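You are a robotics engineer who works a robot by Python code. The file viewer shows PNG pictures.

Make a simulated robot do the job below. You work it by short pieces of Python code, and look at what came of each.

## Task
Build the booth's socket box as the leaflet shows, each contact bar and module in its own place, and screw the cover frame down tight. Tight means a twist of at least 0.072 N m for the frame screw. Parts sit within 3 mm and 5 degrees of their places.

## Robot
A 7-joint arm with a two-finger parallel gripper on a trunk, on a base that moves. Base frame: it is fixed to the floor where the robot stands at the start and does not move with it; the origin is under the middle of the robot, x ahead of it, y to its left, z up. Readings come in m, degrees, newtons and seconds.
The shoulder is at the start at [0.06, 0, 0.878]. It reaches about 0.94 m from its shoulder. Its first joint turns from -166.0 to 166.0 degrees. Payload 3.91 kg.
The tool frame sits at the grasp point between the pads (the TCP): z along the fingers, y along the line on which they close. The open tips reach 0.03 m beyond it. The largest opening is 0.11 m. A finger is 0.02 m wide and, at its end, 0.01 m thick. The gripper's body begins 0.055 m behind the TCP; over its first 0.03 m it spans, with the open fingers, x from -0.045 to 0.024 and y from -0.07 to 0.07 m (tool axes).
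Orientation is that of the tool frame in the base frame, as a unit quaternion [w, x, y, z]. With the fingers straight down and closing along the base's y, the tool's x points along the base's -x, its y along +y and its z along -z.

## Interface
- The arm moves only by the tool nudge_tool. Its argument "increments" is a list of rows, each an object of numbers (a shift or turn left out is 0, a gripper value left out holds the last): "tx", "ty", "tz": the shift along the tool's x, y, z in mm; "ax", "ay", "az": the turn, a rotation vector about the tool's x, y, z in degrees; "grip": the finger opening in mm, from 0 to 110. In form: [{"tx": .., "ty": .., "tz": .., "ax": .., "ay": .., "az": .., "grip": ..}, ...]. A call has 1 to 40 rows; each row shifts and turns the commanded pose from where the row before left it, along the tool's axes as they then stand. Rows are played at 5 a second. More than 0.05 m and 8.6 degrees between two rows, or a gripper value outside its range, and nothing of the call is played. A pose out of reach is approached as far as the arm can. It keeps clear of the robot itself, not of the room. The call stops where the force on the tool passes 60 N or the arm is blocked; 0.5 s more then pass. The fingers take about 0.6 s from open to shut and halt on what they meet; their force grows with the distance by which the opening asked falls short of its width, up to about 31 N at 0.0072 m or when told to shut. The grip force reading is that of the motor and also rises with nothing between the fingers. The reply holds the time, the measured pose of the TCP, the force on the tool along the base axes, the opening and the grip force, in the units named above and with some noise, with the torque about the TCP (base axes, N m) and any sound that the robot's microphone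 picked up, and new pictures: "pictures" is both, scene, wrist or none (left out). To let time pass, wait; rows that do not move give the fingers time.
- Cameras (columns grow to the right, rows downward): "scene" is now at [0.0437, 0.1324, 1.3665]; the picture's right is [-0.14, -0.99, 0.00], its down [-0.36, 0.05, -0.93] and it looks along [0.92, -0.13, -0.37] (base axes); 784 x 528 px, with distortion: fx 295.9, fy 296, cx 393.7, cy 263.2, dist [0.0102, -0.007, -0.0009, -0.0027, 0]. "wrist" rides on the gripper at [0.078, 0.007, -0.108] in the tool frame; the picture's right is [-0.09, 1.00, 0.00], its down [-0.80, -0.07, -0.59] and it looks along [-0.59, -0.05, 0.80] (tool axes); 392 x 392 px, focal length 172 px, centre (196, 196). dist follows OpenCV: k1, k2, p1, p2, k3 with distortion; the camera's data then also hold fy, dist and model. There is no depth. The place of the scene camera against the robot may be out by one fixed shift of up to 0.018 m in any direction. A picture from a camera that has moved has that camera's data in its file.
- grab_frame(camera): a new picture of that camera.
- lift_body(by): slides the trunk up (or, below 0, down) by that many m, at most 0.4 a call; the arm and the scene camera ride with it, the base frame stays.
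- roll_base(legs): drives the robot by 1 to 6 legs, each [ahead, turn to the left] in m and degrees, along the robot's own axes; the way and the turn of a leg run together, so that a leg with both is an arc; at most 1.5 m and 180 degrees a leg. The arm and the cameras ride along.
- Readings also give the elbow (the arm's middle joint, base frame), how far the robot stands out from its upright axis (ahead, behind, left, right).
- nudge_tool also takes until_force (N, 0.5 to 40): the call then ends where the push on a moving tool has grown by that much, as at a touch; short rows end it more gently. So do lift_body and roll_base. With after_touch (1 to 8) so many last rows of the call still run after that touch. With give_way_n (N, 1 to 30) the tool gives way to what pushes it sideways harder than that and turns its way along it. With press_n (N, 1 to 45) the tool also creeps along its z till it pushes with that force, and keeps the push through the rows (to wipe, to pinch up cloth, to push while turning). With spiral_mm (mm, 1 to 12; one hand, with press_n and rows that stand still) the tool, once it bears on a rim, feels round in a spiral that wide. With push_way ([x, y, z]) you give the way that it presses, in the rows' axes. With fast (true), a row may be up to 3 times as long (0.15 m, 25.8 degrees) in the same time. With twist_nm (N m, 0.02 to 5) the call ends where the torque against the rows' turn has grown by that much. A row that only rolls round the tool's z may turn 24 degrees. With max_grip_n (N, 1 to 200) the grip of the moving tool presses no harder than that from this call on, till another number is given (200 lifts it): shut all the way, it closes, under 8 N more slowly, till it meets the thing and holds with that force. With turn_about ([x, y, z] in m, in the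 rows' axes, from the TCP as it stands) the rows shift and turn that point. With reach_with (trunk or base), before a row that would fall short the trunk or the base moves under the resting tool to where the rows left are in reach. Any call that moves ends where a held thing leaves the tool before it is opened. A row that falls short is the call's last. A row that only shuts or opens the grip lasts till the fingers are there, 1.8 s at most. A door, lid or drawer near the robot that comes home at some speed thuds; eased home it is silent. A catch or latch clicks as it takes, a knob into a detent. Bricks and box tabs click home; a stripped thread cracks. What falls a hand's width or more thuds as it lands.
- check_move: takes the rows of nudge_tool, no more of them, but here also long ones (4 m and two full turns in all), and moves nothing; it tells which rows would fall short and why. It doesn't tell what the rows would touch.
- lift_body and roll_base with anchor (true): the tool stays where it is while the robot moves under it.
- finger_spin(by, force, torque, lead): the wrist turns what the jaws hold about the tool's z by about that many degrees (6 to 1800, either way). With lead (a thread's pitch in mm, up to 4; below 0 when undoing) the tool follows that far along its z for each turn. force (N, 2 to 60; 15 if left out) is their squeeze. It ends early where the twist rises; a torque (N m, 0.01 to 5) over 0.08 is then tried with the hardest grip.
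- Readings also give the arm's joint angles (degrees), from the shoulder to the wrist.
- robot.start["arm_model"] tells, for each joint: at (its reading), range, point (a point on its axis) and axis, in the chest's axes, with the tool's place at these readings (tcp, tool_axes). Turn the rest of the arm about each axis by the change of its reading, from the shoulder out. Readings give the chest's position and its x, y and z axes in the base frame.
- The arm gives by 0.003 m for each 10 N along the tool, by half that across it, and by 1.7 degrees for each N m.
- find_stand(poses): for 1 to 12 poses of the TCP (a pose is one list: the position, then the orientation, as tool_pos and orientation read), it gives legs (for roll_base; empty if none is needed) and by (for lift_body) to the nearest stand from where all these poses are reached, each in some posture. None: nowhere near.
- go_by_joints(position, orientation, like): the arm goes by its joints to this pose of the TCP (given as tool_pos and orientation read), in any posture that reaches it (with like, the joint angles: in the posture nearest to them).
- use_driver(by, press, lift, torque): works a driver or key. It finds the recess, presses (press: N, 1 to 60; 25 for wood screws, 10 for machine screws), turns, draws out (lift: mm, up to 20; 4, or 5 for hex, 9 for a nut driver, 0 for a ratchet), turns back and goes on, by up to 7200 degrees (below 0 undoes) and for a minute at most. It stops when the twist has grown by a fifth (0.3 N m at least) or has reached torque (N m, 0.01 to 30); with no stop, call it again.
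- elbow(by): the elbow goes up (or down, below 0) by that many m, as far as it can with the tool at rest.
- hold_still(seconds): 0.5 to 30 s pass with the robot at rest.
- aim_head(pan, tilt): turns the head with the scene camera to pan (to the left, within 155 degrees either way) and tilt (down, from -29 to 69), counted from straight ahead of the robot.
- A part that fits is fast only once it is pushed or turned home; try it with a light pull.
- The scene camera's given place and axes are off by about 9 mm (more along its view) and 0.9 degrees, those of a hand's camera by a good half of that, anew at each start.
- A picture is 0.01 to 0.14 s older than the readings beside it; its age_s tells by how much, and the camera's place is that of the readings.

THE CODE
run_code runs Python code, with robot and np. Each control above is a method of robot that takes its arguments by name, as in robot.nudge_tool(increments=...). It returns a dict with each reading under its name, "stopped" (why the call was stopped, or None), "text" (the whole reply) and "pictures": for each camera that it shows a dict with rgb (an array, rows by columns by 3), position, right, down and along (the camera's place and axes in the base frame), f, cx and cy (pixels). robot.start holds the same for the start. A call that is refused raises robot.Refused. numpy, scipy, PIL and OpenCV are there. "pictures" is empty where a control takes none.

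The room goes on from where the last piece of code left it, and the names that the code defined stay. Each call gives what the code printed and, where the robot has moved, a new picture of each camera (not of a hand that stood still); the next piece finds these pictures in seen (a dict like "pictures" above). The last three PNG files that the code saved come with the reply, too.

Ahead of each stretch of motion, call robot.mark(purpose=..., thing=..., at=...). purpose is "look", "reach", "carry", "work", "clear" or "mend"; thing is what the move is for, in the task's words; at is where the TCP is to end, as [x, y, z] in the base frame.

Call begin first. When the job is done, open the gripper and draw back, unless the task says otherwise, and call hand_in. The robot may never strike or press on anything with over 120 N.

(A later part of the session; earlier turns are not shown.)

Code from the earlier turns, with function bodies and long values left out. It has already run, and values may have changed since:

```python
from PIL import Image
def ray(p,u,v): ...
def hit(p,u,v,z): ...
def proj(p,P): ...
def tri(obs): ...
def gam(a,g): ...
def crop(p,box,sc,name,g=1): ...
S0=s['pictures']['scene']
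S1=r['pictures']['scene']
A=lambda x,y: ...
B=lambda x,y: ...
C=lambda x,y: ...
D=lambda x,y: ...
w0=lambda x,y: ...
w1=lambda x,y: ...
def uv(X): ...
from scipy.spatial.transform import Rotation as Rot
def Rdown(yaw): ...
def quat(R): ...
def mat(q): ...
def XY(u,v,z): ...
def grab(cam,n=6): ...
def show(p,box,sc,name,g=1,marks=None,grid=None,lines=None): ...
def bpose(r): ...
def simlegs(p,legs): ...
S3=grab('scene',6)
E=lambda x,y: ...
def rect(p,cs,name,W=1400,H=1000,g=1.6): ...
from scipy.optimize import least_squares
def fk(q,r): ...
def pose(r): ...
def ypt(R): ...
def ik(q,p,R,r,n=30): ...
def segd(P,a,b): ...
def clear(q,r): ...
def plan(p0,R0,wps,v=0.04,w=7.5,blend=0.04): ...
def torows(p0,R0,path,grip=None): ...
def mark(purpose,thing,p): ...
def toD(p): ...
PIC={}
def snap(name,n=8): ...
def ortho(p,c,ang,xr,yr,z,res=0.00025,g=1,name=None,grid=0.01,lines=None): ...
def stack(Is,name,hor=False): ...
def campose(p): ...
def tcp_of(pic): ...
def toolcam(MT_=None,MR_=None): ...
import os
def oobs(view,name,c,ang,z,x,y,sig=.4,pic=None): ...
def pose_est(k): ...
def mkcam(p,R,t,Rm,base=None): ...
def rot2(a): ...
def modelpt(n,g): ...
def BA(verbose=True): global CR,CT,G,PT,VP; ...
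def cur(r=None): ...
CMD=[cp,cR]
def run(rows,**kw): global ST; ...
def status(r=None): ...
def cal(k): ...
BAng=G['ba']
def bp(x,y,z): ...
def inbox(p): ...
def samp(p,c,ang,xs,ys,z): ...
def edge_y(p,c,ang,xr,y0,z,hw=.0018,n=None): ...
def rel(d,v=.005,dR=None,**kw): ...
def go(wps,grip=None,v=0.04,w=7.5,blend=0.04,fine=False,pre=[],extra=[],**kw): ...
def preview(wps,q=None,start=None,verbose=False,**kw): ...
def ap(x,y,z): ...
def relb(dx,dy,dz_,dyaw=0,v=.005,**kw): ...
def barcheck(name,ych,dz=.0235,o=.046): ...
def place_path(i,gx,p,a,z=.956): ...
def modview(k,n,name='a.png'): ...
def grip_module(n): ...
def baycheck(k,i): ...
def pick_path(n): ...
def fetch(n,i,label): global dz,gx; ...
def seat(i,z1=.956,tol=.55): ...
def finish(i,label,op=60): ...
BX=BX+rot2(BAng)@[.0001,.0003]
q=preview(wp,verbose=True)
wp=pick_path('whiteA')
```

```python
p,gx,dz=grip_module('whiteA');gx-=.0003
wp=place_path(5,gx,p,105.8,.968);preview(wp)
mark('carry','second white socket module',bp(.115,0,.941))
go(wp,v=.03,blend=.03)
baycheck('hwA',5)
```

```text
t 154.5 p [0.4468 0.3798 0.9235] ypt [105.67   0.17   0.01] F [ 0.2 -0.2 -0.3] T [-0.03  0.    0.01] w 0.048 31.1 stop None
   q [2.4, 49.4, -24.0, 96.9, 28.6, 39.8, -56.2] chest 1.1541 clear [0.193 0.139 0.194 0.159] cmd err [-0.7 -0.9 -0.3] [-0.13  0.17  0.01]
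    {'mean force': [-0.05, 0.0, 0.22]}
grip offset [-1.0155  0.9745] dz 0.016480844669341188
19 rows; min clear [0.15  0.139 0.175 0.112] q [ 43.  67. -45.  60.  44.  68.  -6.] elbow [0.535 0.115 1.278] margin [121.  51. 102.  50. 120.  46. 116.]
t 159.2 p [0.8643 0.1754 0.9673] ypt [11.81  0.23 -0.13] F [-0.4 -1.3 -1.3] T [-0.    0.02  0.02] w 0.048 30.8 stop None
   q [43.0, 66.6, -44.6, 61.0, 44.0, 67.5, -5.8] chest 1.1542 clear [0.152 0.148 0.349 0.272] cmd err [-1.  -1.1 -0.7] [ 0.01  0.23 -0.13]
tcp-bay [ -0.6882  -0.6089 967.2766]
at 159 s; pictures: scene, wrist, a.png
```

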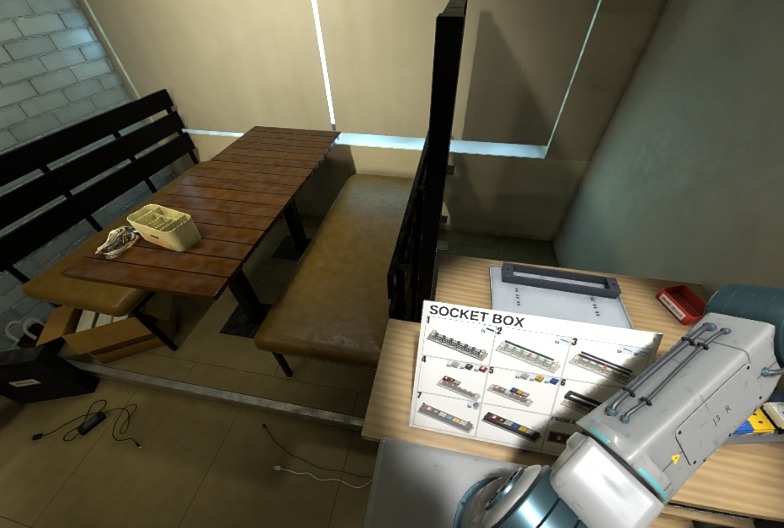

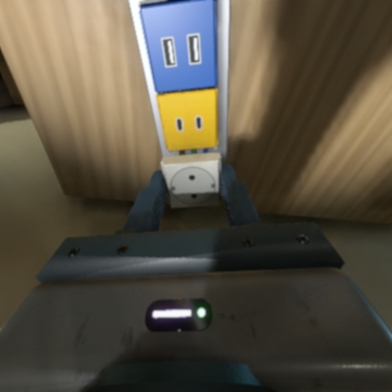

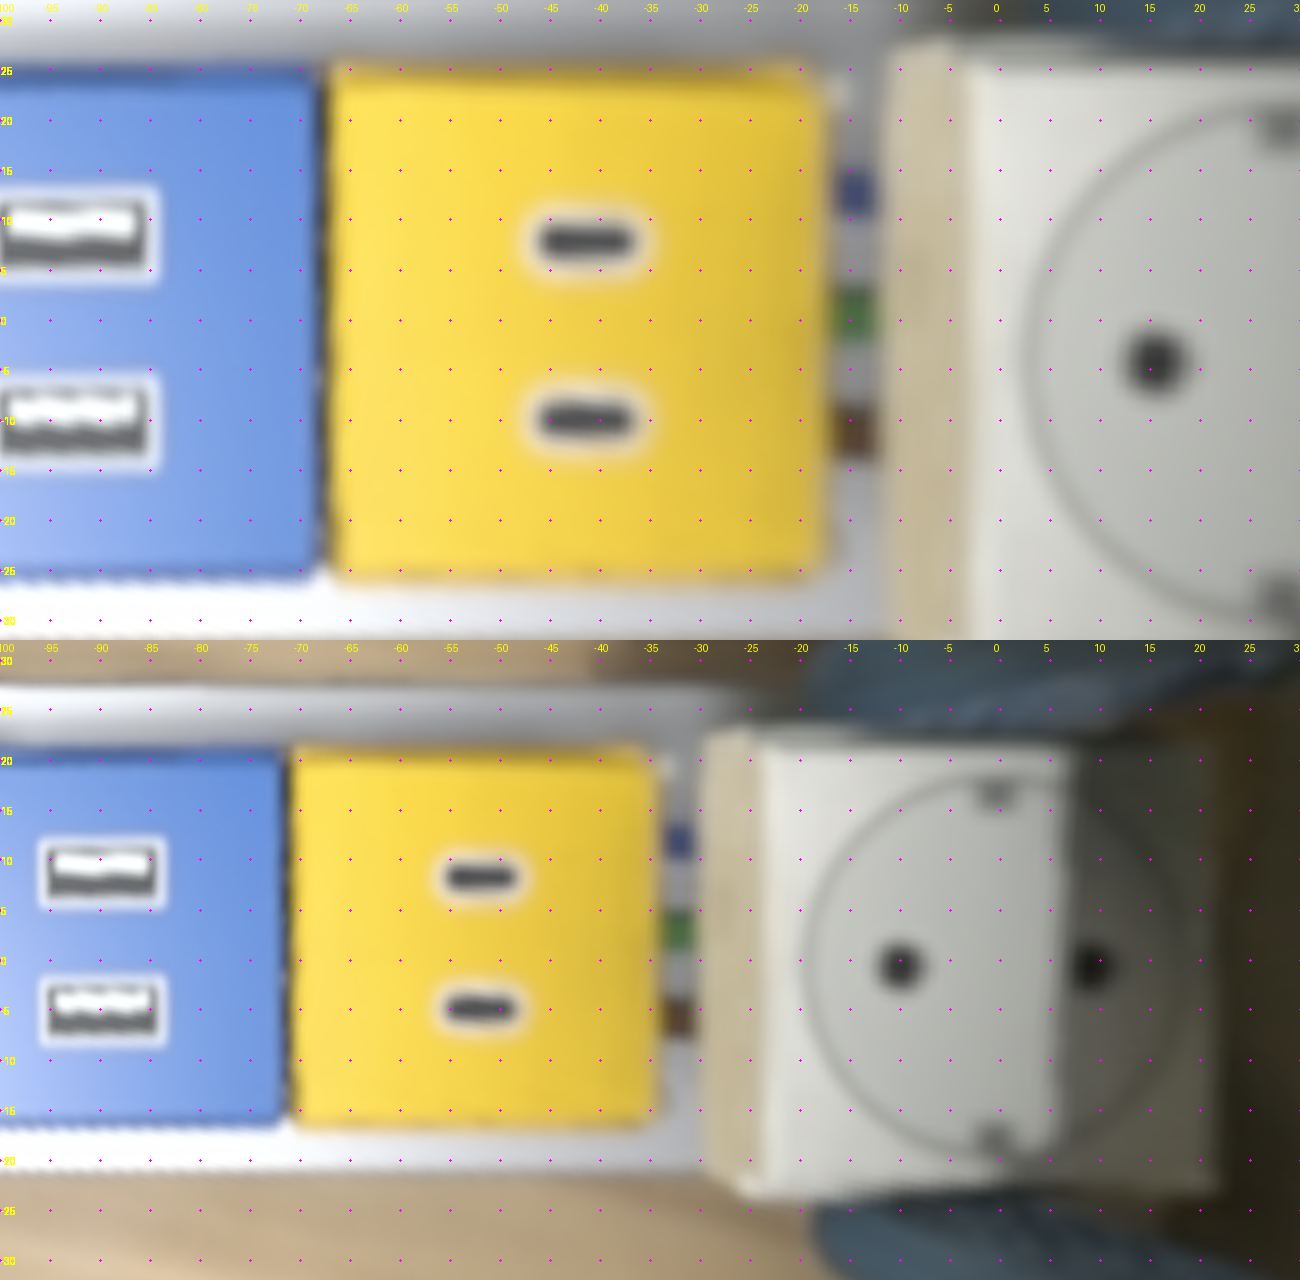

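```python
gx+=.0001
finish(5,'second white socket module',68)
FC=np.array([.4895,.524]);FA=-1.5
wp=[(bp(.113,0,.985),Rdown(11.7)),([.68,.40,1.0],Rdown(4)),([*FC,1.0],Rdown(FA)),([*FC,.935],Rdown(FA))]
q=preview(wp)
print(robot.check_move(increments=torows(*CMD,plan(*CMD,wp)))['text'])
```

```text
t 160.6 p [0.8655 0.1767 0.9558] ypt [11.86  0.26 -0.15] F [0.4 0.2 0.2] T [ 0.   -0.02  0.04] w 0.048 31.1 stop None
   q [43.3, 67.6, -44.1, 60.7, 44.2, 66.6, -5.8] chest 1.1542 clear [0.146 0.143 0.35  0.273] cmd err [-0.6 -0.8 -0.7] [ 0.12  0.26 -0.15]
err [  0.6405   0.3808 955.8161]
t 162.6 p [0.865  0.1769 0.9408] ypt [11.85  0.15 -0.18] F [-0.4 -0.3  8.4] T [-0.04  0.16 -0.04] w 0.048 31.4 stop None
   q [43.7, 69.0, -43.4, 60.2, 44.5, 65.6, -5.7] chest 1.1539 clear [0.139 0.136 0.35  0.274] cmd err [-1.  -0.5  4.8] [ 0.11  0.15 -0.19]
err [  0.2503   0.702  924.3242]
tcp-bay [  0.2503   0.702  940.8051]
t 163.7 p [0.8651 0.1768 0.9404] ypt [11.86  0.19 -0.15] F [-0.1  0.4 -0.3] T [ 0.01 -0.01  0.  ] w 0.0682 0.1 stop None
   q [43.6, 68.9, -43.3, 60.5, 44.5, 65.4, -5.8] chest 1.1543 clear [0.14  0.137 0.35  0.274] cmd err [-1.  -0.7  4.4] [ 0.13  0.18 -0.16]
    {'mean force': [-0.02, -0.55, 0.46]}
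18 rows; min clear [0.078 0.105 0.264 0.207] q [  2.  74. -46.  51.  47.  70.  54.] elbow [0.307 0.239 1.236] margin [121.  44. 100.  49. 117.  41. 117.]
every row is in reach
at 164 s; pictures: scene, wrist, c.png
```

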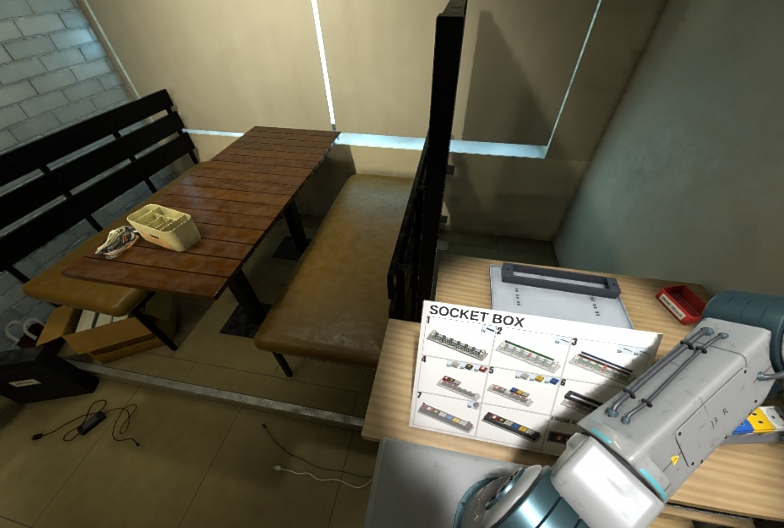

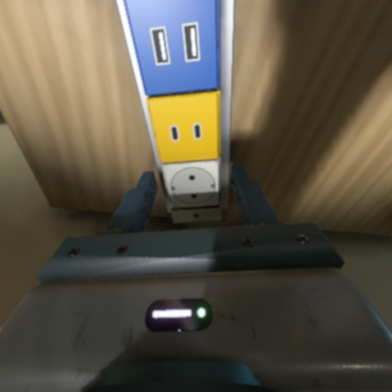

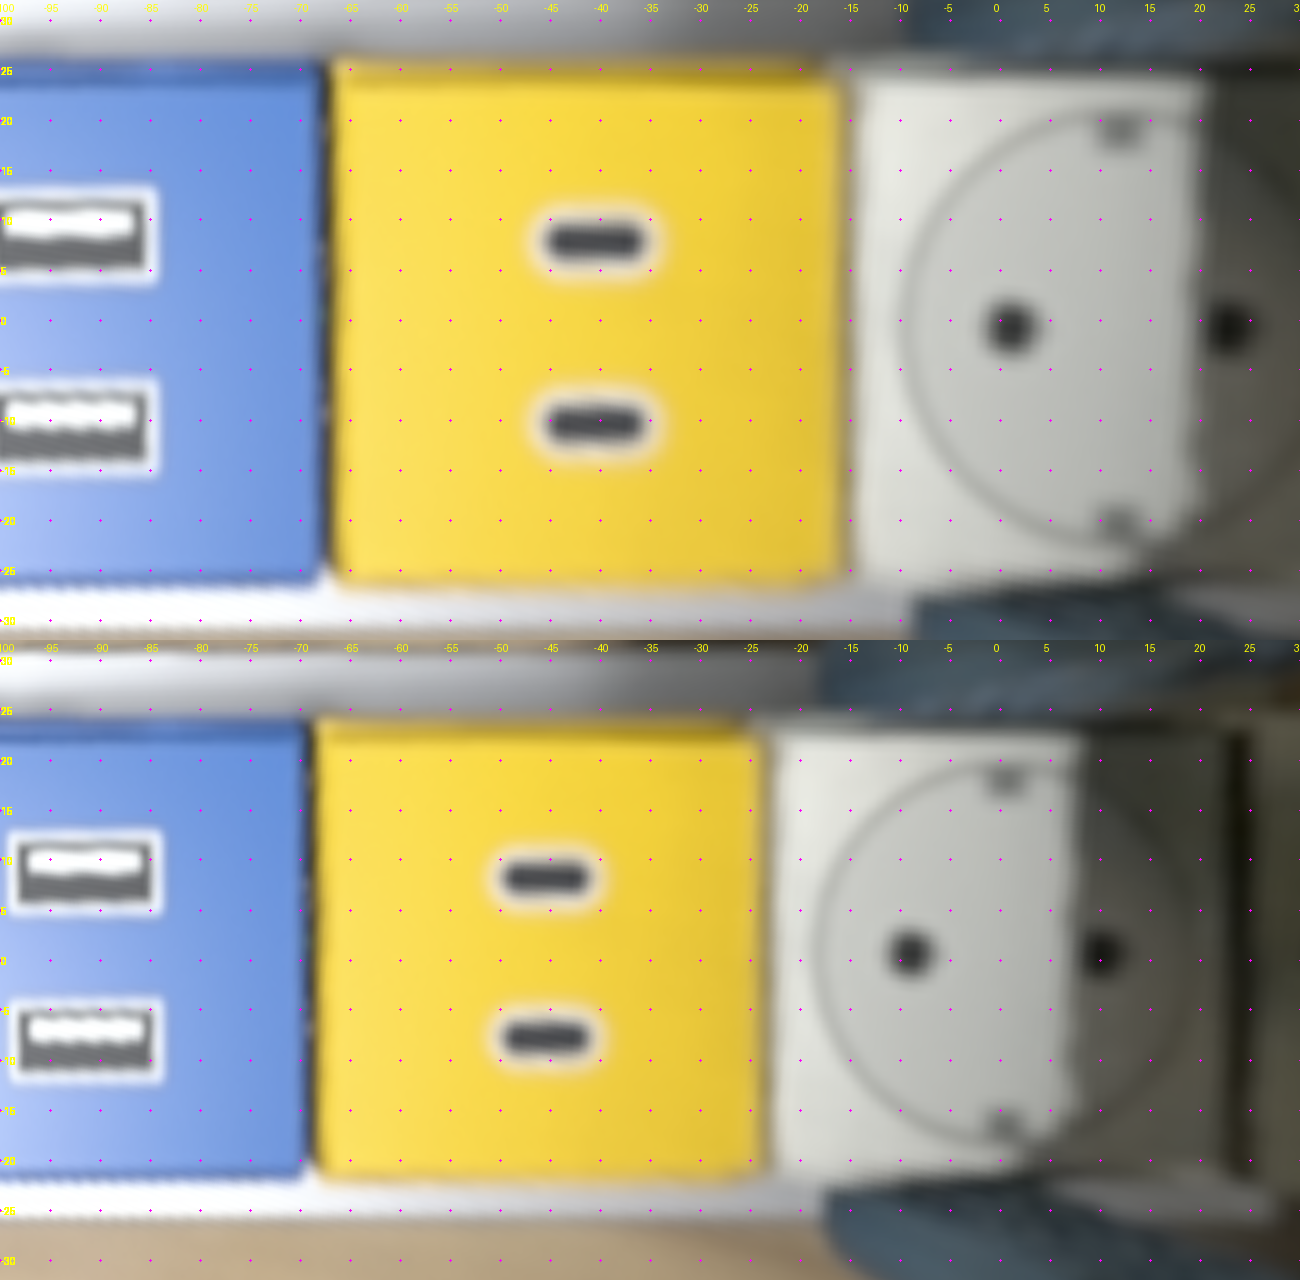

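```python
snap('25')
CMD[0][2]=cur()[0][2]+.0004
def fp(x,y,z): return np.r_[FC+rot2(FA)@[x,y],z]
wp=[(bp(.113,0,.985),Rdown(11.7)),([.68,.40,1.0],Rdown(4)),(fp(-.04,0,.995),Rdown(FA))]
preview(wp)
mark('reach','cover frame',fp(-.04,0,.936))
go(wp,blend=.04)
snap('26',12)
stack([ortho(cal(k),FC,FA,(-.17,.17),(-.04,.04),.918,res=.0002,g=.5)[0] for k in ['26','3','2']],'a.png')
ortho(cal('25'),BX,BAng,(.08,.21),(-.05,.05),.918,res=.0001,g=.5,name='b.png',grid=.005);
```

```text
17 rows; min clear [0.112 0.131 0.264 0.208] q [ -3.  67. -48.  55.  45.  73.  56.] elbow [0.275 0.229 1.276] margin [121.  50.  99.  53. 119.  42. 116.]
t 167.6 p [0.4488 0.5245 0.9892] ypt [-1.36  0.13  0.18] F [0.8 0.1 0.8] T [-0.02 -0.   -0.02] w 0.0682 0.0 stop None
   q [-3.2, 67.2, -46.0, 55.5, 44.2, 71.8, 56.6] chest 1.154 clear [0.113 0.14  0.339 0.35 ] cmd err [-0.7 -0.5 -5.8] [0.14 0.13 0.18]
at 168 s; pictures: scene, wrist, a.png, b.png
```

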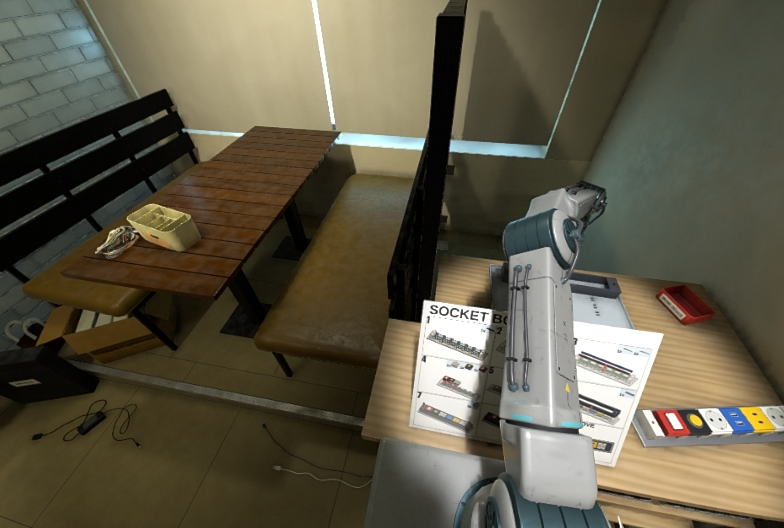

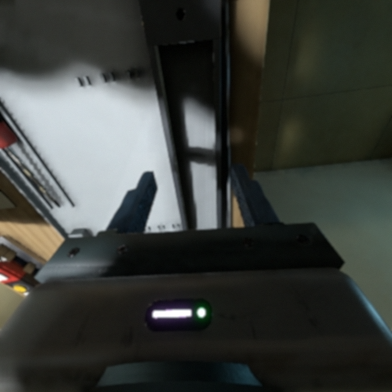

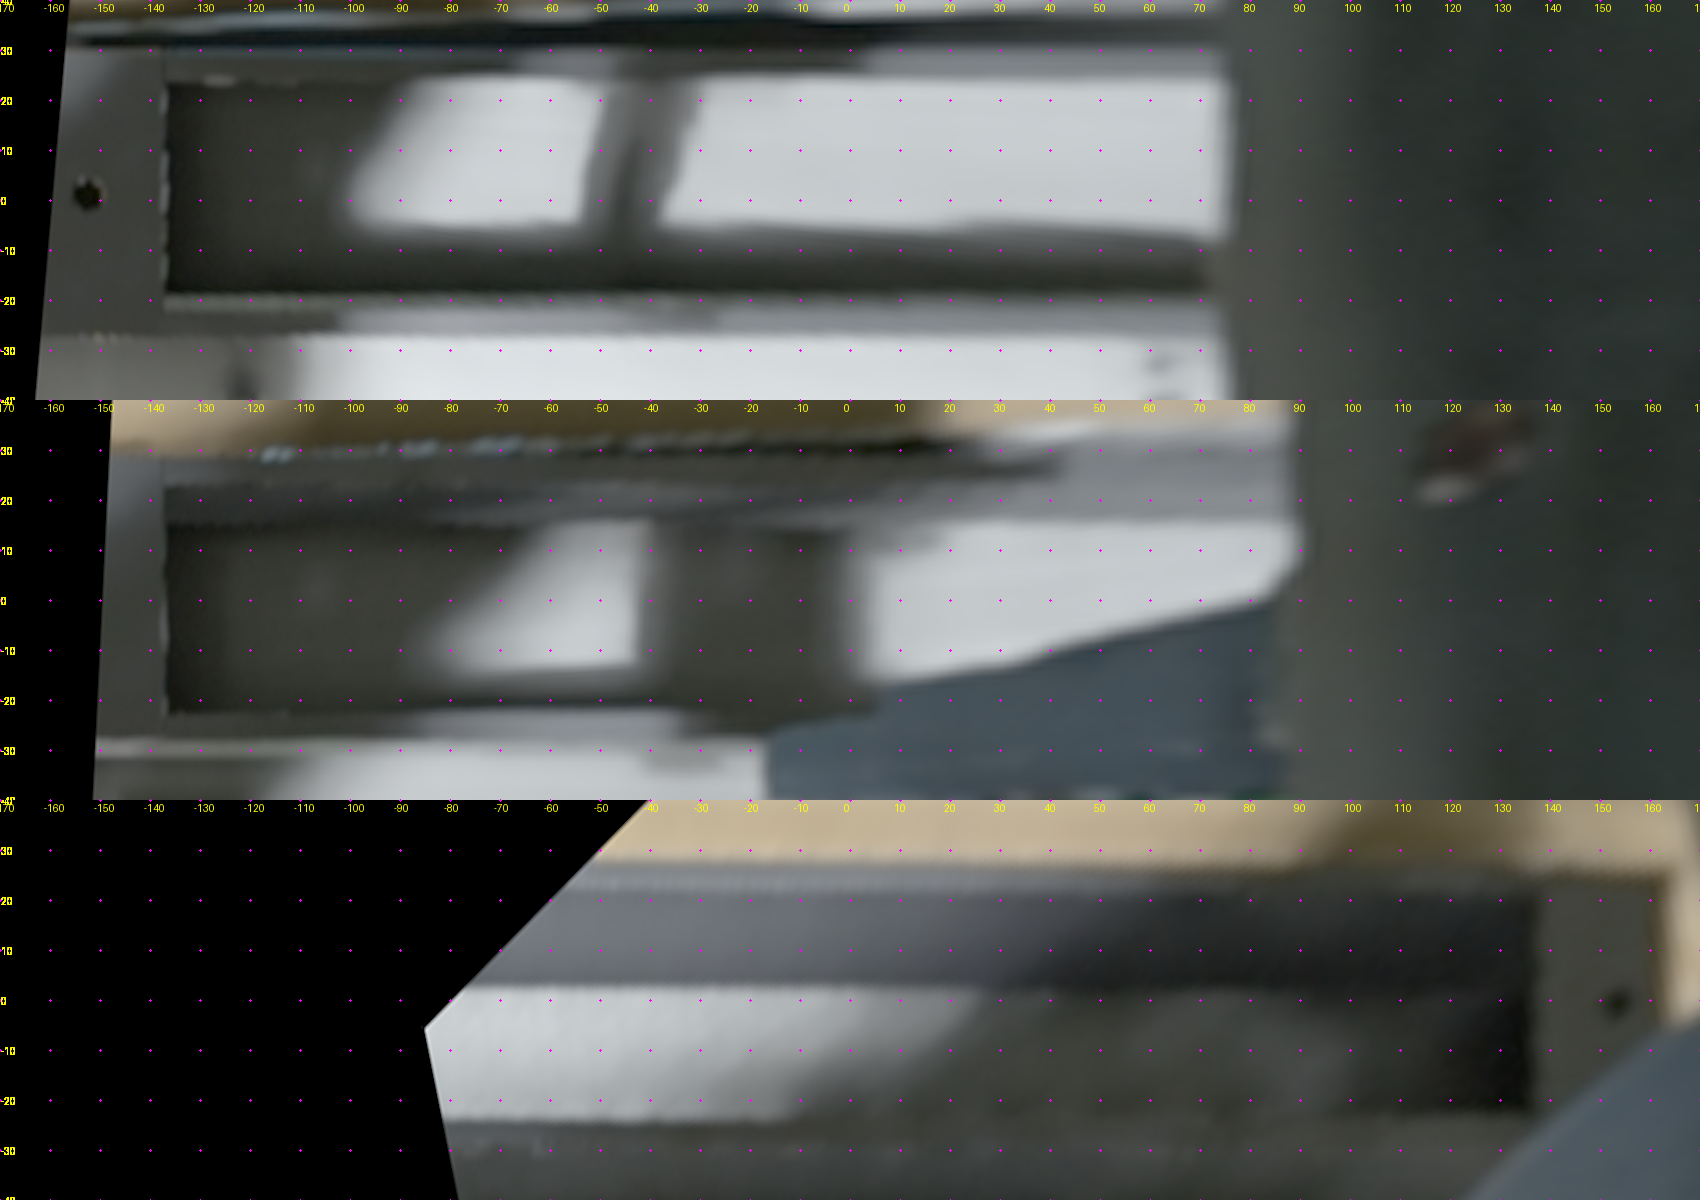

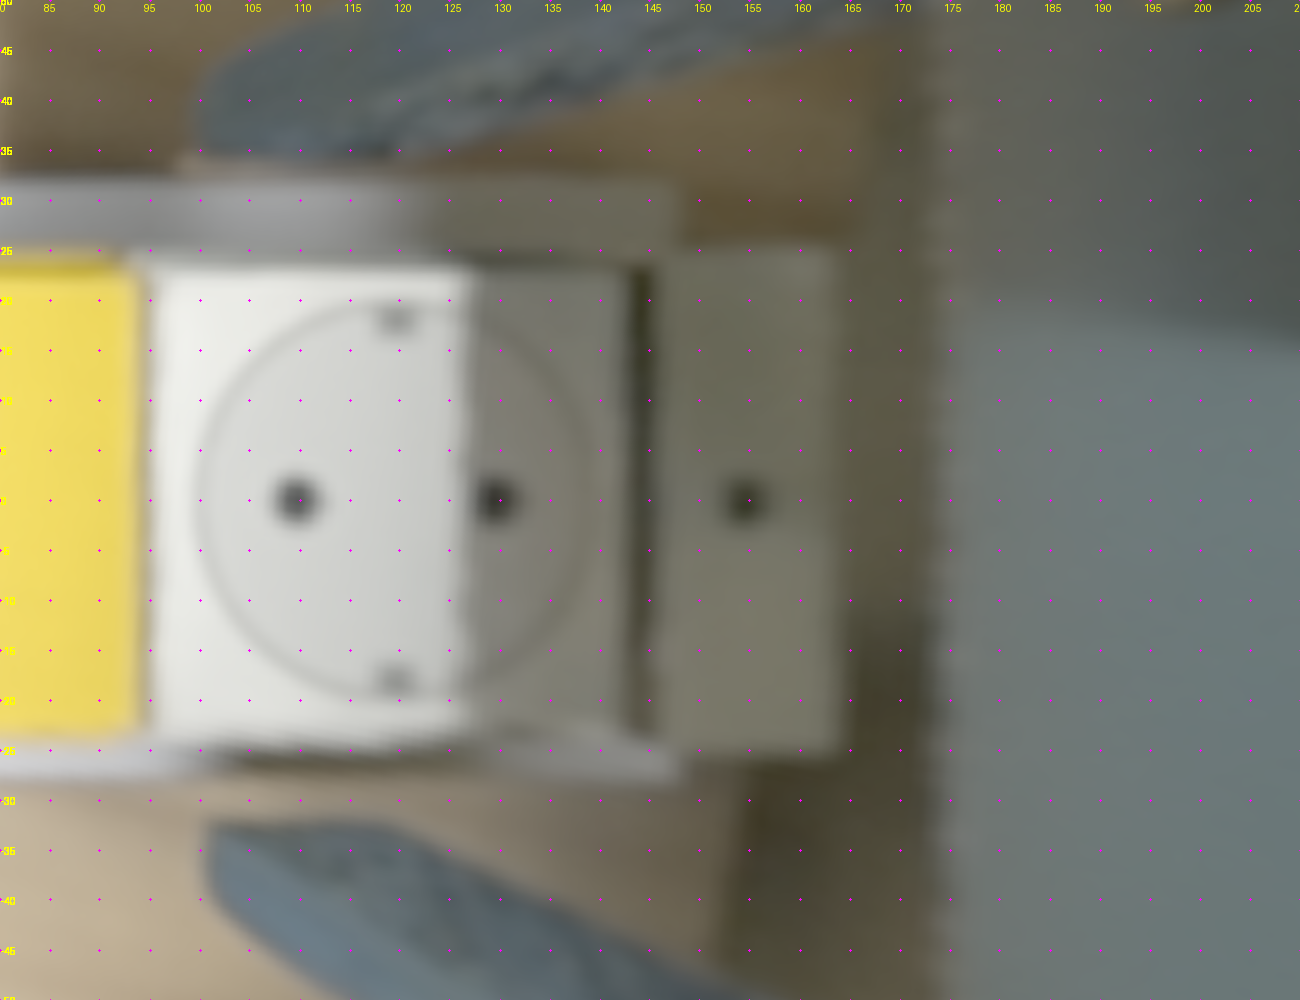

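```python
CMD[0][2]-=.005
FC=FC+rot2(FA)@[.0013,.0011]
ST=robot.elbow(by=0.035);status()
preview([(fp(-.041,0,.933),Rdown(FA))])
```

```text
t 169.1 p [0.4489 0.5243 0.9892] ypt [-1.31  0.14  0.21] F [ 0.1 -0.2  0. ] T [-0.   -0.03  0.03] w 0.0682 0.0 stop None
   q [7.8, 61.0, -17.7, 55.7, 17.0, 65.2, 68.1] chest 1.1543 clear [0.138 0.162 0.338 0.35 ] cmd err [-0.7 -0.7 -0.8] [0.19 0.14 0.21]
3 rows; min clear [0.112 0.135 0.339 0.353] q [  8.  66. -17.  55.  18.  61.  68.] elbow [0.331 0.225 1.275] margin [156.  52. 129.  53. 146.  51. 104.]
at 169 s; pictures: scene, wrist
```

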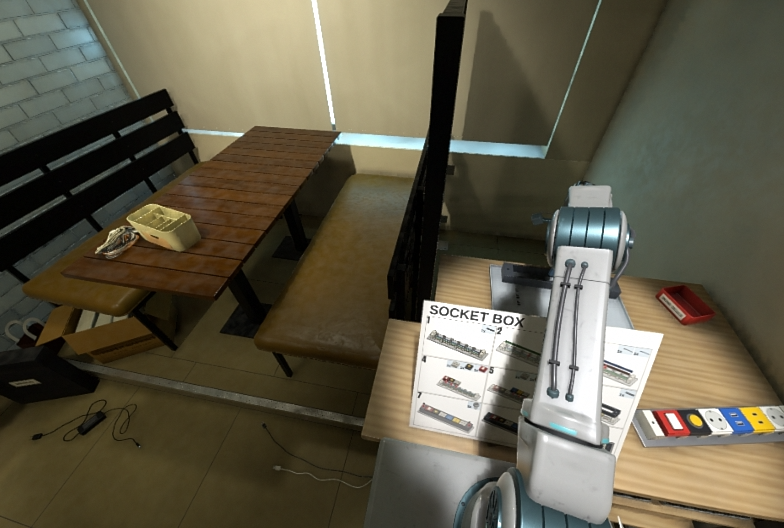

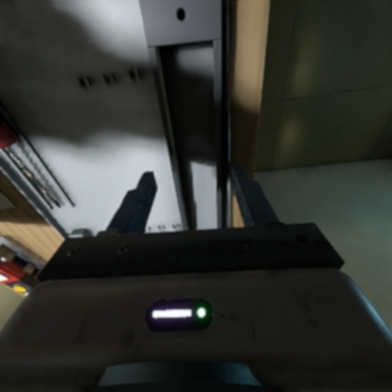

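```python
go([(fp(-.0405,0.0005,.931),Rdown(FA-.1))],v=.02)
assert np.linalg.norm(ST['ft_force'])<4
run([{'grip':0}]);assert .052<ST['gripper_width']<.06
p,R=cur();gx=(rot2(-FA)@(p[:2]-FC))[0];dz=p[2]-.916;print(gx,dz)
wp=[([p[0],p[1],.99],Rdown(FA)),([.695,.42,1.005],Rdown(5)),(bp(gx+.0005,.0005,1.005),Rdown(BAng+.15)),(bp(gx+.0005,.0005,.985),Rdown(BAng+.15))]
preview(wp)
mark('carry','cover frame',bp(gx,0,.936))
go(wp,v=.03,blend=.025)
def framecheck(k):
    snap(k);w=cal(k);p=cur()[0];print('err',(inbox(p)-[gx,0,dz])*1e3)
    stack([ortho(w,BX,BAng,(-.17,.06),(-.04,.04),z,res=.00015,g=.7,grid=.005)[0] for z in (.924,p[2]-dz)],'a.png')
framecheck('27')
```

```text
t 170.4 p [0.4498 0.526  0.9312] ypt [-1.91  0.06  0.04] F [ 0.2 -0.3  0.1] T [-0.03  0.    0.01] w 0.0682 0.1 stop None
   q [8.2, 66.1, -17.1, 55.2, 17.9, 60.8, 68.3] chest 1.1543 clear [0.112 0.135 0.34  0.365] cmd err [-0.5 -0.6  0.2] [-0.31  0.06  0.04]
t 171.4 p [0.4498 0.5261 0.931 ] ypt [-1.9   0.05  0.01] F [0.3 0.3 0.3] T [0.05 0.04 0.01] w 0.0576 31.2 stop None
   q [8.2, 66.2, -17.1, 55.1, 17.9, 60.9, 68.3] chest 1.1543 clear [0.112 0.134 0.34  0.365] cmd err [-0.6 -0.5  0. ] [-0.3   0.05  0.01]
    {'mean force': [0.01, -0.15, 0.16]}
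-0.04107722754861649 0.015003335692300168
18 rows; min clear [0.118 0.14  0.196 0.12 ] q [ 47.  39. -15. 101.  14.  42.   9.] elbow [0.473 0.044 1.426] margin [117.  53. 129.  46. 146.  46. 104.]
t 176.4 p [0.7135 0.1449 0.9853] ypt [11.77  0.24  0.09] F [-0.   0.4 -1.3] T [-0.01  0.12  0.  ] w 0.0576 30.9 stop None
   q [47.3, 38.8, -15.0, 101.4, 14.2, 41.3, 9.0] chest 1.1543 clear [0.273 0.184 0.198 0.121] cmd err [-0.2 -0.6  0.3] [-0.03  0.24  0.09]
err [  0.2043  -0.0647 970.2937]
at 176 s; pictures: scene, wrist, a.png
```

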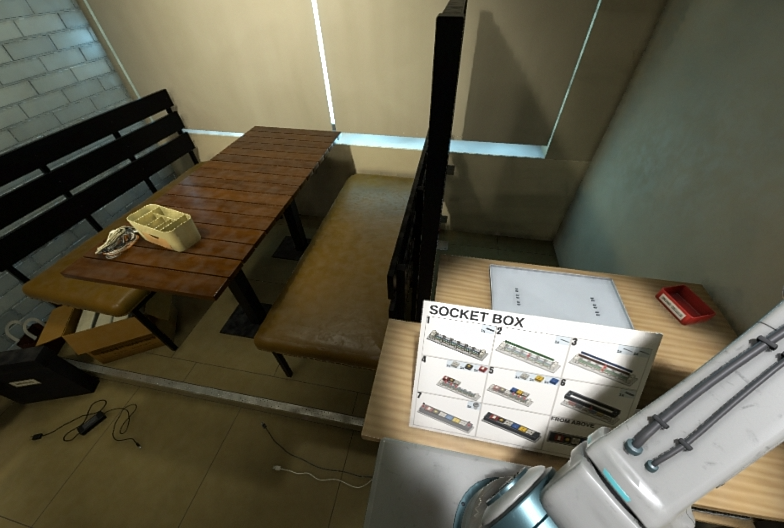

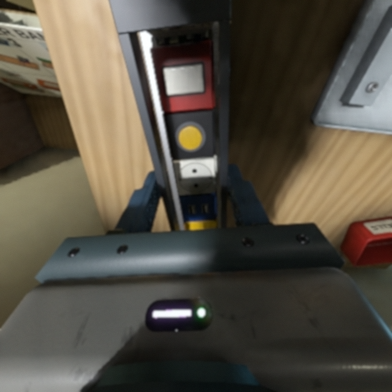

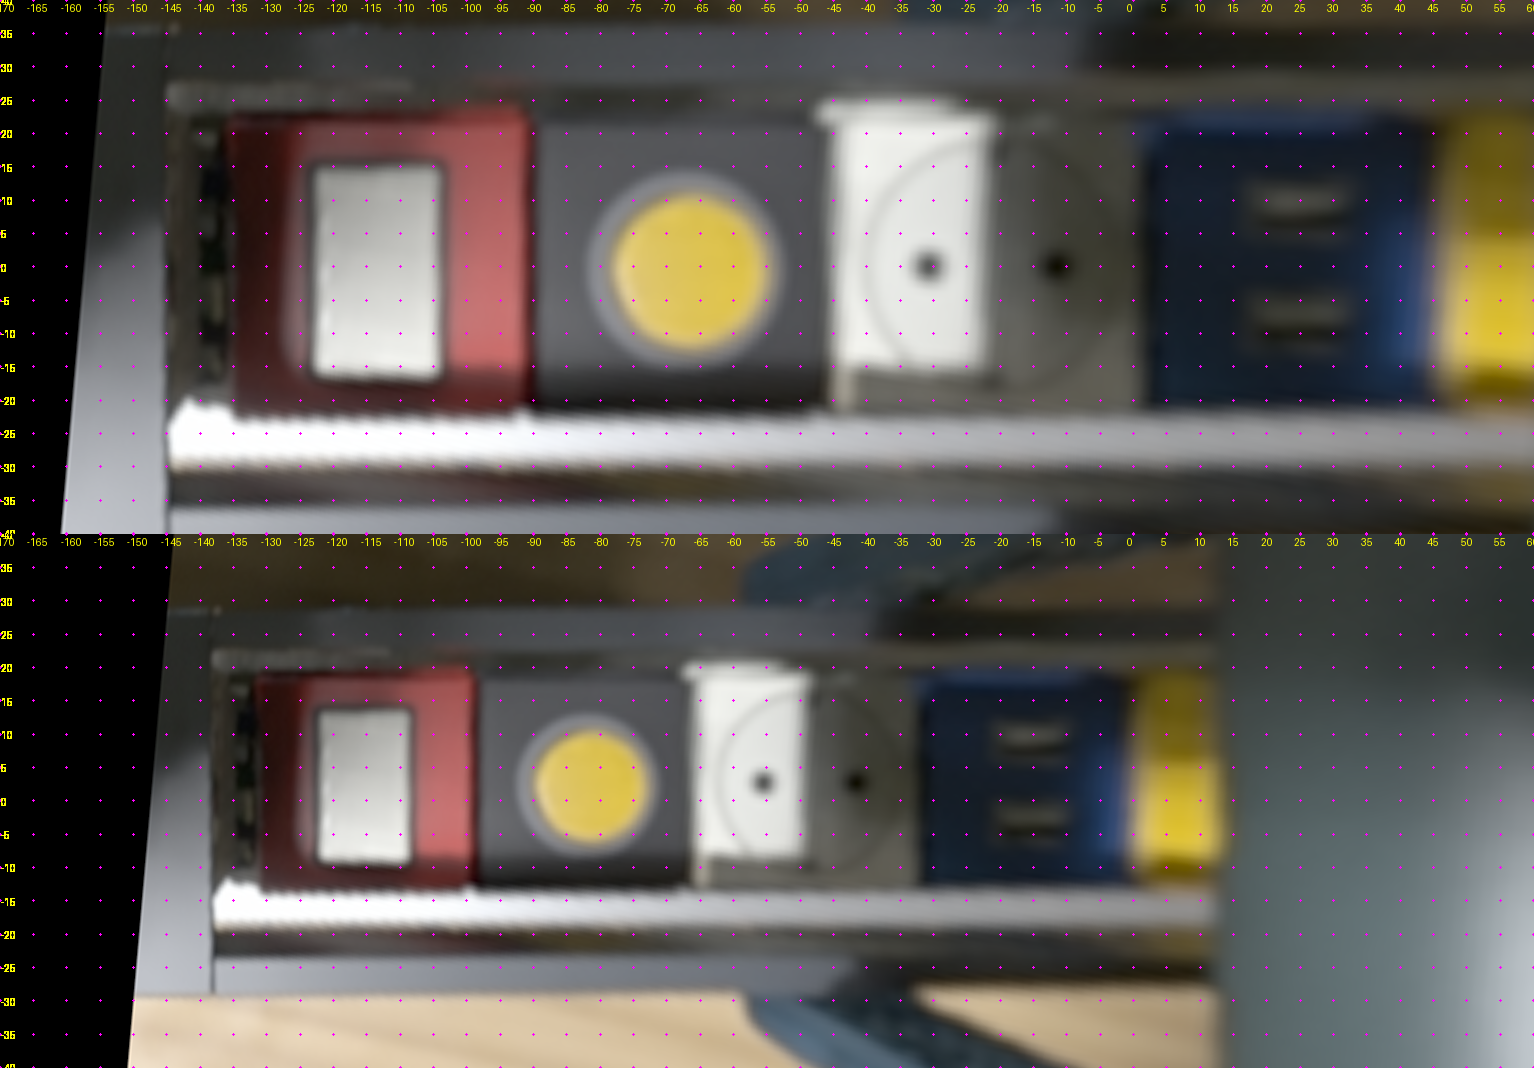

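```python
relb(1.2,0,-15,-.04,until_force=5)
framecheck('28')
```

```text
t 177.8 p [0.7132 0.1453 0.9697] ypt [11.79  0.18  0.1 ] F [ 0.2 -0.3 -3.1] T [-0.02  0.06 -0.03] w 0.0576 31.0 stop None
   q [47.6, 40.4, -14.5, 101.5, 14.8, 39.7, 8.6] chest 1.1543 clear [0.269 0.178 0.197 0.12 ] cmd err [-1.7 -0.5 -0.3] [0.03 0.18 0.1 ]
err [ -0.0127   0.3896 954.6842]
at 178 s; pictures: scene, wrist, a.png
```

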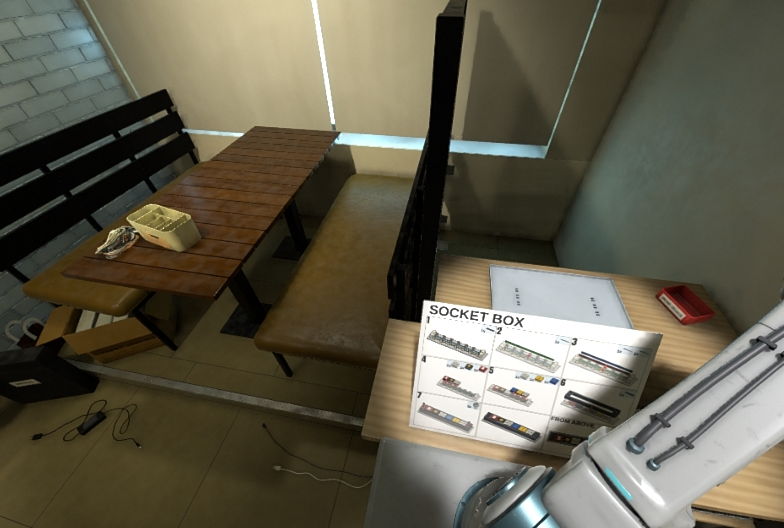

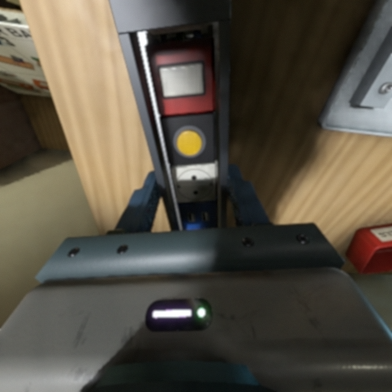

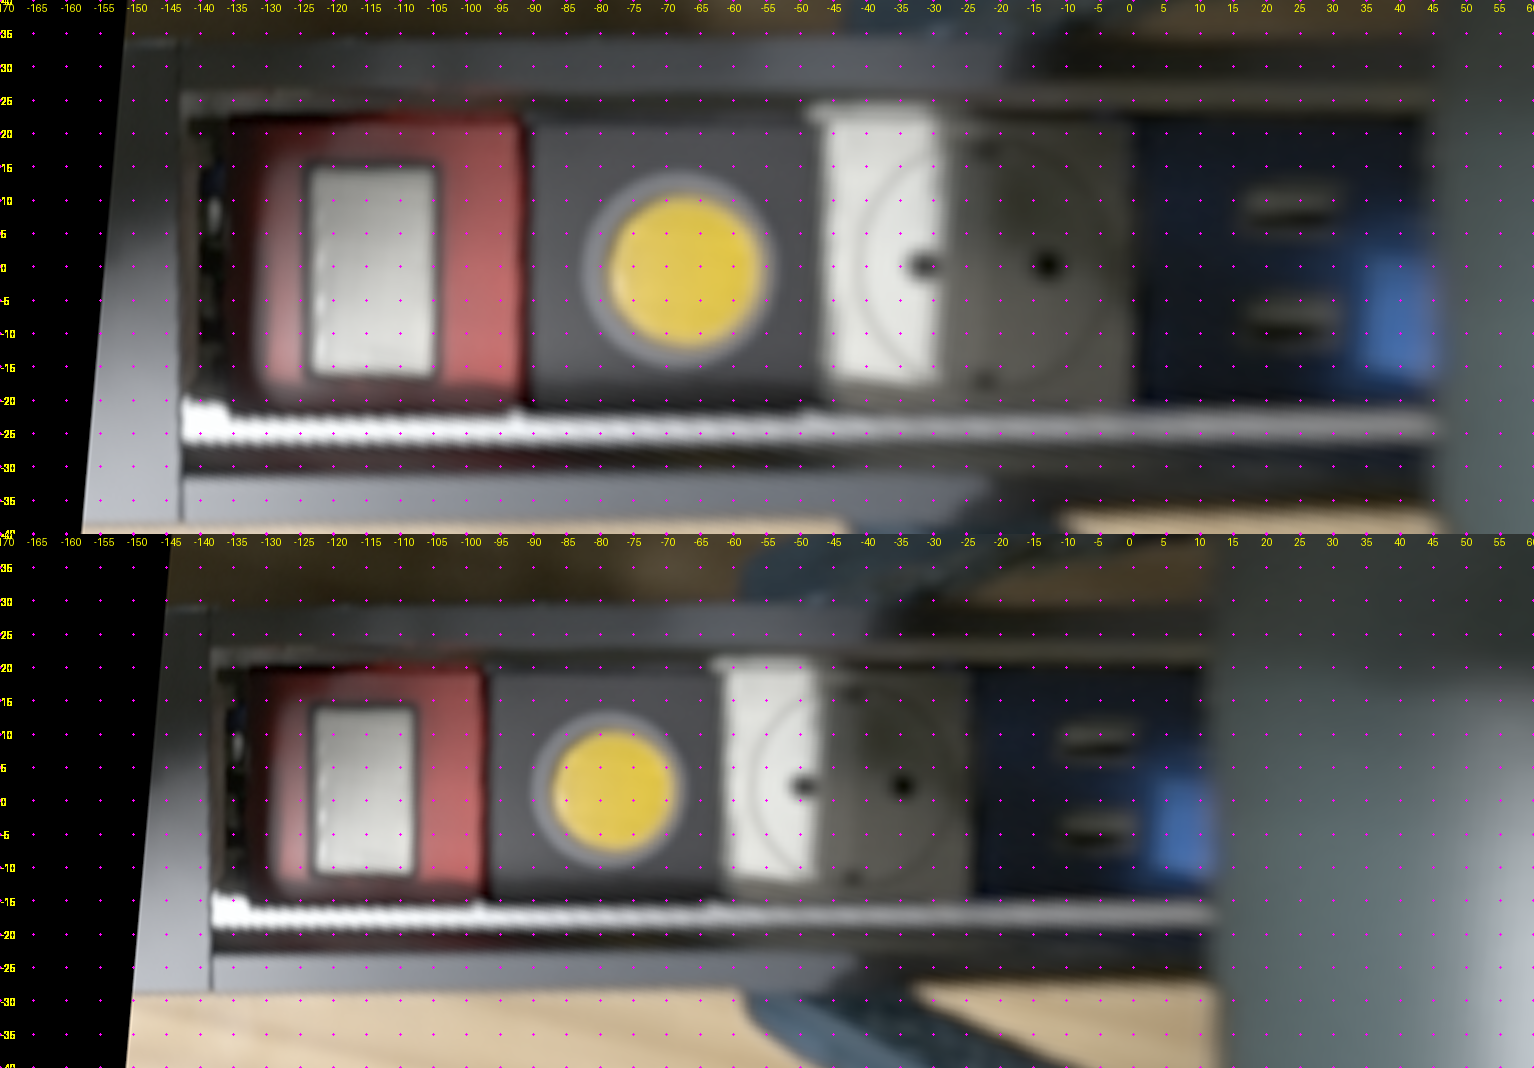

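```python
d=np.r_[rot2(BAng)@[.0005,-.00035],-.002];R1=Rot.from_euler('z',-.08,degrees=True).as_matrix()@CMD[1]
p1=CMD[0]+d
go([(p1,R1),([p1[0],p1[1],.932],R1)],v=.004,blend=.001,until_force=6)
framecheck('29')
```

```text
t 180.8 p [0.7148 0.1449 0.9363] ypt [11.73  0.22  0.09] F [ 0.6  0.6 -1.5] T [ 0.    0.13 -0.01] w 0.0576 30.9 stop stopped in row 12: the force on the tool changed by as much as was asked; the commanded pose now lies on the row's line, as far along as the tool got
   q [48.5, 44.1, -13.4, 101.3, 15.8, 36.2, 7.8] chest 1.1542 clear [0.259 0.166 0.199 0.121] cmd err [-0.6 -0.6  4.3] [0.04 0.22 0.09]
    {'stopped in row 12': "the force on the tool changed by as much as was asked; the commanded pose now lies on the row's line, as far along as the tool got"}
err [  1.5155  -0.3617 921.301 ]
at 181 s; pictures: scene, wrist, a.png
```

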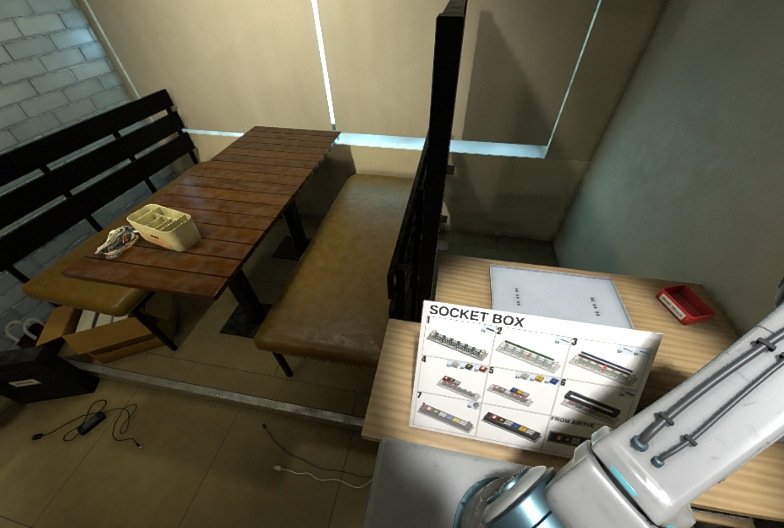

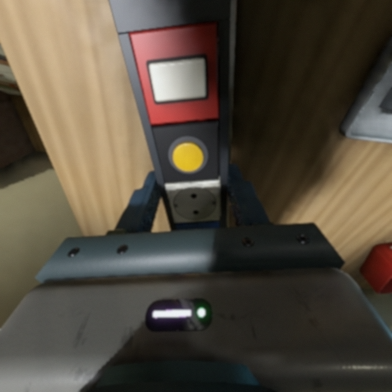

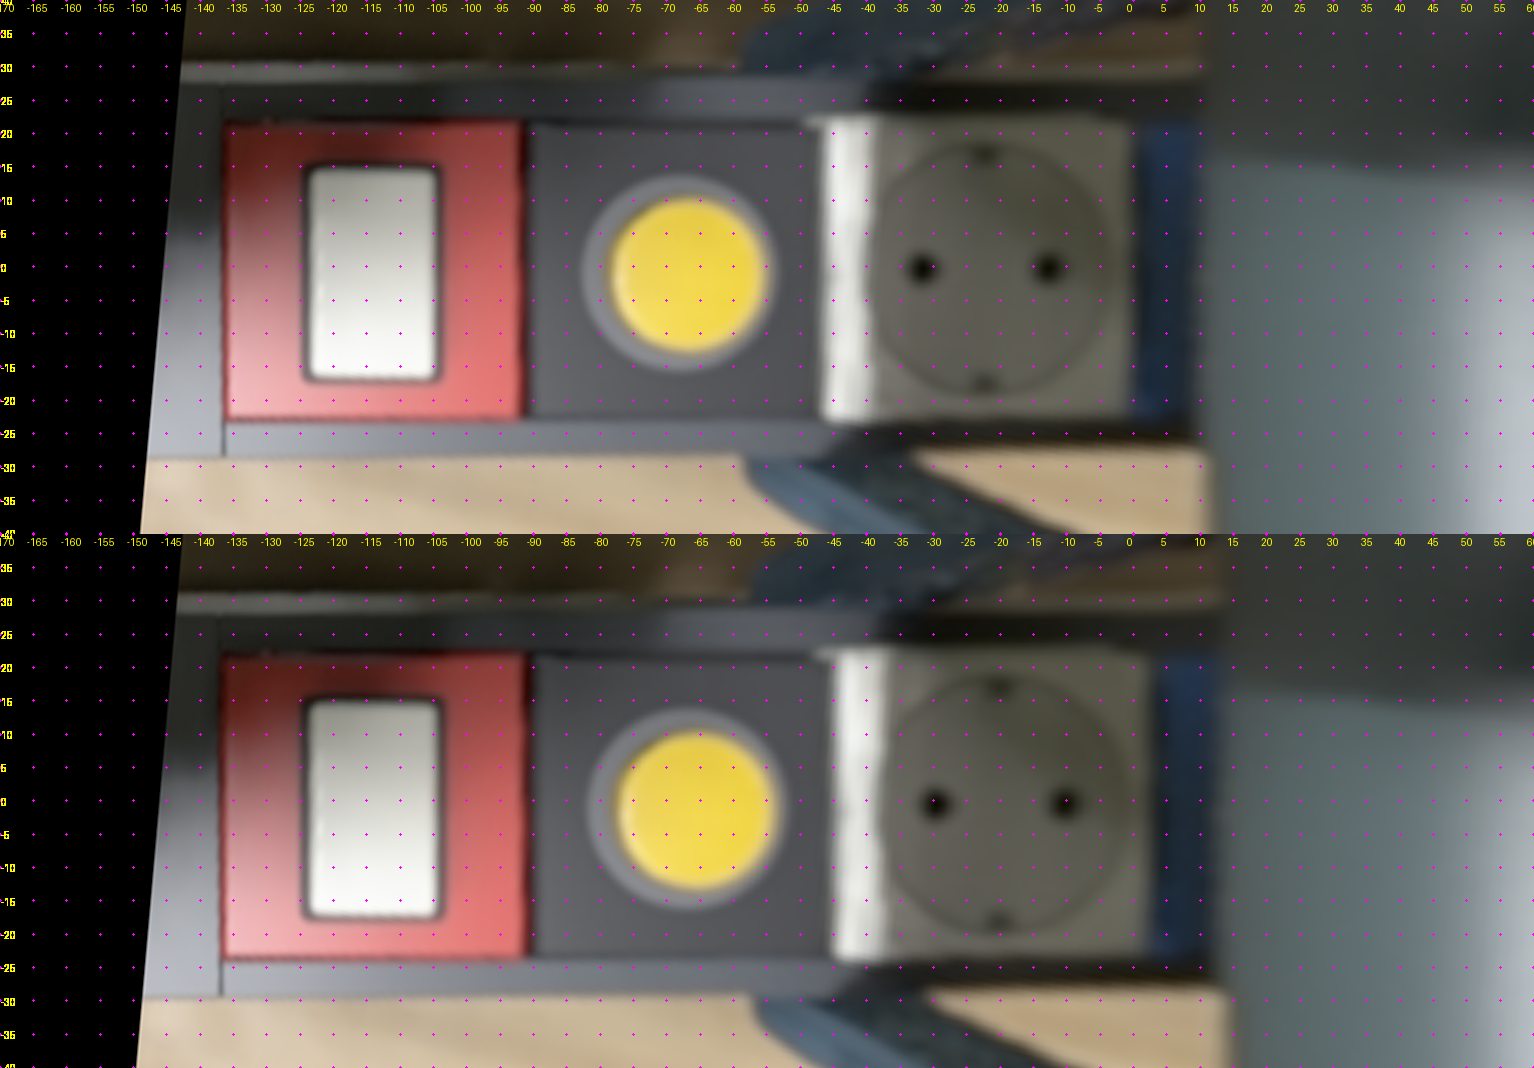

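```python
sc=PIC['s3']
SO=[(bp(-.154,0,.918),(652.9,421.8)),(bp(-.092,.0066,.907),(676.0,419.8)),(bp(-.092,-.0066,.907),(680.3,426.5)),(bp(-.046,.0066,.907),(696.7,419.2)),(bp(0,-.0066,.907),(722,424.9)),(bp(.046,.0066,.907),(738.2,417.8)),(bp(.046,-.0066,.907),(742.3,424.1)),(bp(.092,-.0227,.907),(769.5,431)),(bp(.092,.0227,.907),(752.2,408.8)),
(fp(-.154,0,.916),(507.7,268.3)),(fp(.154,0,.916),(613.7,283.3)),(np.array([.4449,.3898,.907]),(550.3,311)),(np.array([.3892,.3779,.907]),(530.3,311.2)),(np.array([.5659,.3807,.907]),(597.3,319.8)),(np.array([.6249,.373,.911]),(622.3,324.7))]
def adj(c,x):
    c=dict(c);Rc=np.array([c['right'],c['down'],c['along']]).T;Rn=Rc@Rot.from_rotvec(x[3:]).as_matrix()
    c.update(position=c['position']+Rc@x[:3],right=Rn[:,0],down=Rn[:,1],along=Rn[:,2]);return c
sol=least_squares(lambda x:np.r_[np.ravel([(proj(adj(sc,x),P_)[0]-m)/.4 for P_,m in SO]),x[:3]/.009,x[3:]/.012],np.zeros(6));SX=sol.x
print(SX[:3],np.degrees(SX[3:]),np.abs(sol.fun[:-6]).max()*.4)
s4=adj(PIC['s0'],SX);s3=adj(toD(S3),SX);s1=adj(toD(S1),SX);s0=adj(toD(S0),SX)
L=[[[u-.0134*(v-.18),v,0] for v in (1.0,1.9)] for u in (.95,1.0,1.05,1.1)]
show(s4,(500,170,620,290),8,'t.png',.5,lines=[proj(s4,l) for l in L]);I1=Image.open('t.png').copy()
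show(s3,(370,140,460,260),8,'t.png',.5,lines=[proj(s3,l) for l in L]);stack([I1,Image.open('t.png')],'a.png',hor=True)
print('leaflet',[tri([(s4,*a),(s3,*E(*b)[1:]),(s1,*A(*c)[1:])]) for a,b,c in [((423,300),(640,529),(424,592)),((663,332.5),(972,442),(802,100))]])
show(PIC['25'],(0,130,392,270),4,'t.png',.45);I1=Image.open('t.png').copy()
show(PIC['hwA'],(0,130,392,270),4,'t.png',.45);I2=Image.open('t.png').copy()
show(PIC['hyellow'],(0,130,392,270),4,'t.png',.45);stack([I1,I2,Image.open('t.png')],'b.png');os.remove('t.png')
w=cal('26');L=[[[u-.0134*(v-.18),v,0] for v in (.6,1.9)] for u in (.95,1.0,1.05,1.1)]
show(w,(240,100,392,240),8,'c.png',.5,lines=[proj(w,l) for l in L])
```

```text
[ 0.0058 -0.0004 -0.0063] [-0.5229 -0.5592  0.2681] 0.4353824532256567
leaflet [(array([0.0942, 0.1858, 1.1382]), [array([-0.3, -0.8]), array([ 0.5, -0.5]), array([0.7, 0.8])]), (array([0.5225, 0.1921, 1.1327]), [array([-1.2,  0.3]), array([ 0.5, -0.5]), array([-0., -0.])])]
at 181 s; pictures: a.png, b.png, c.png
```

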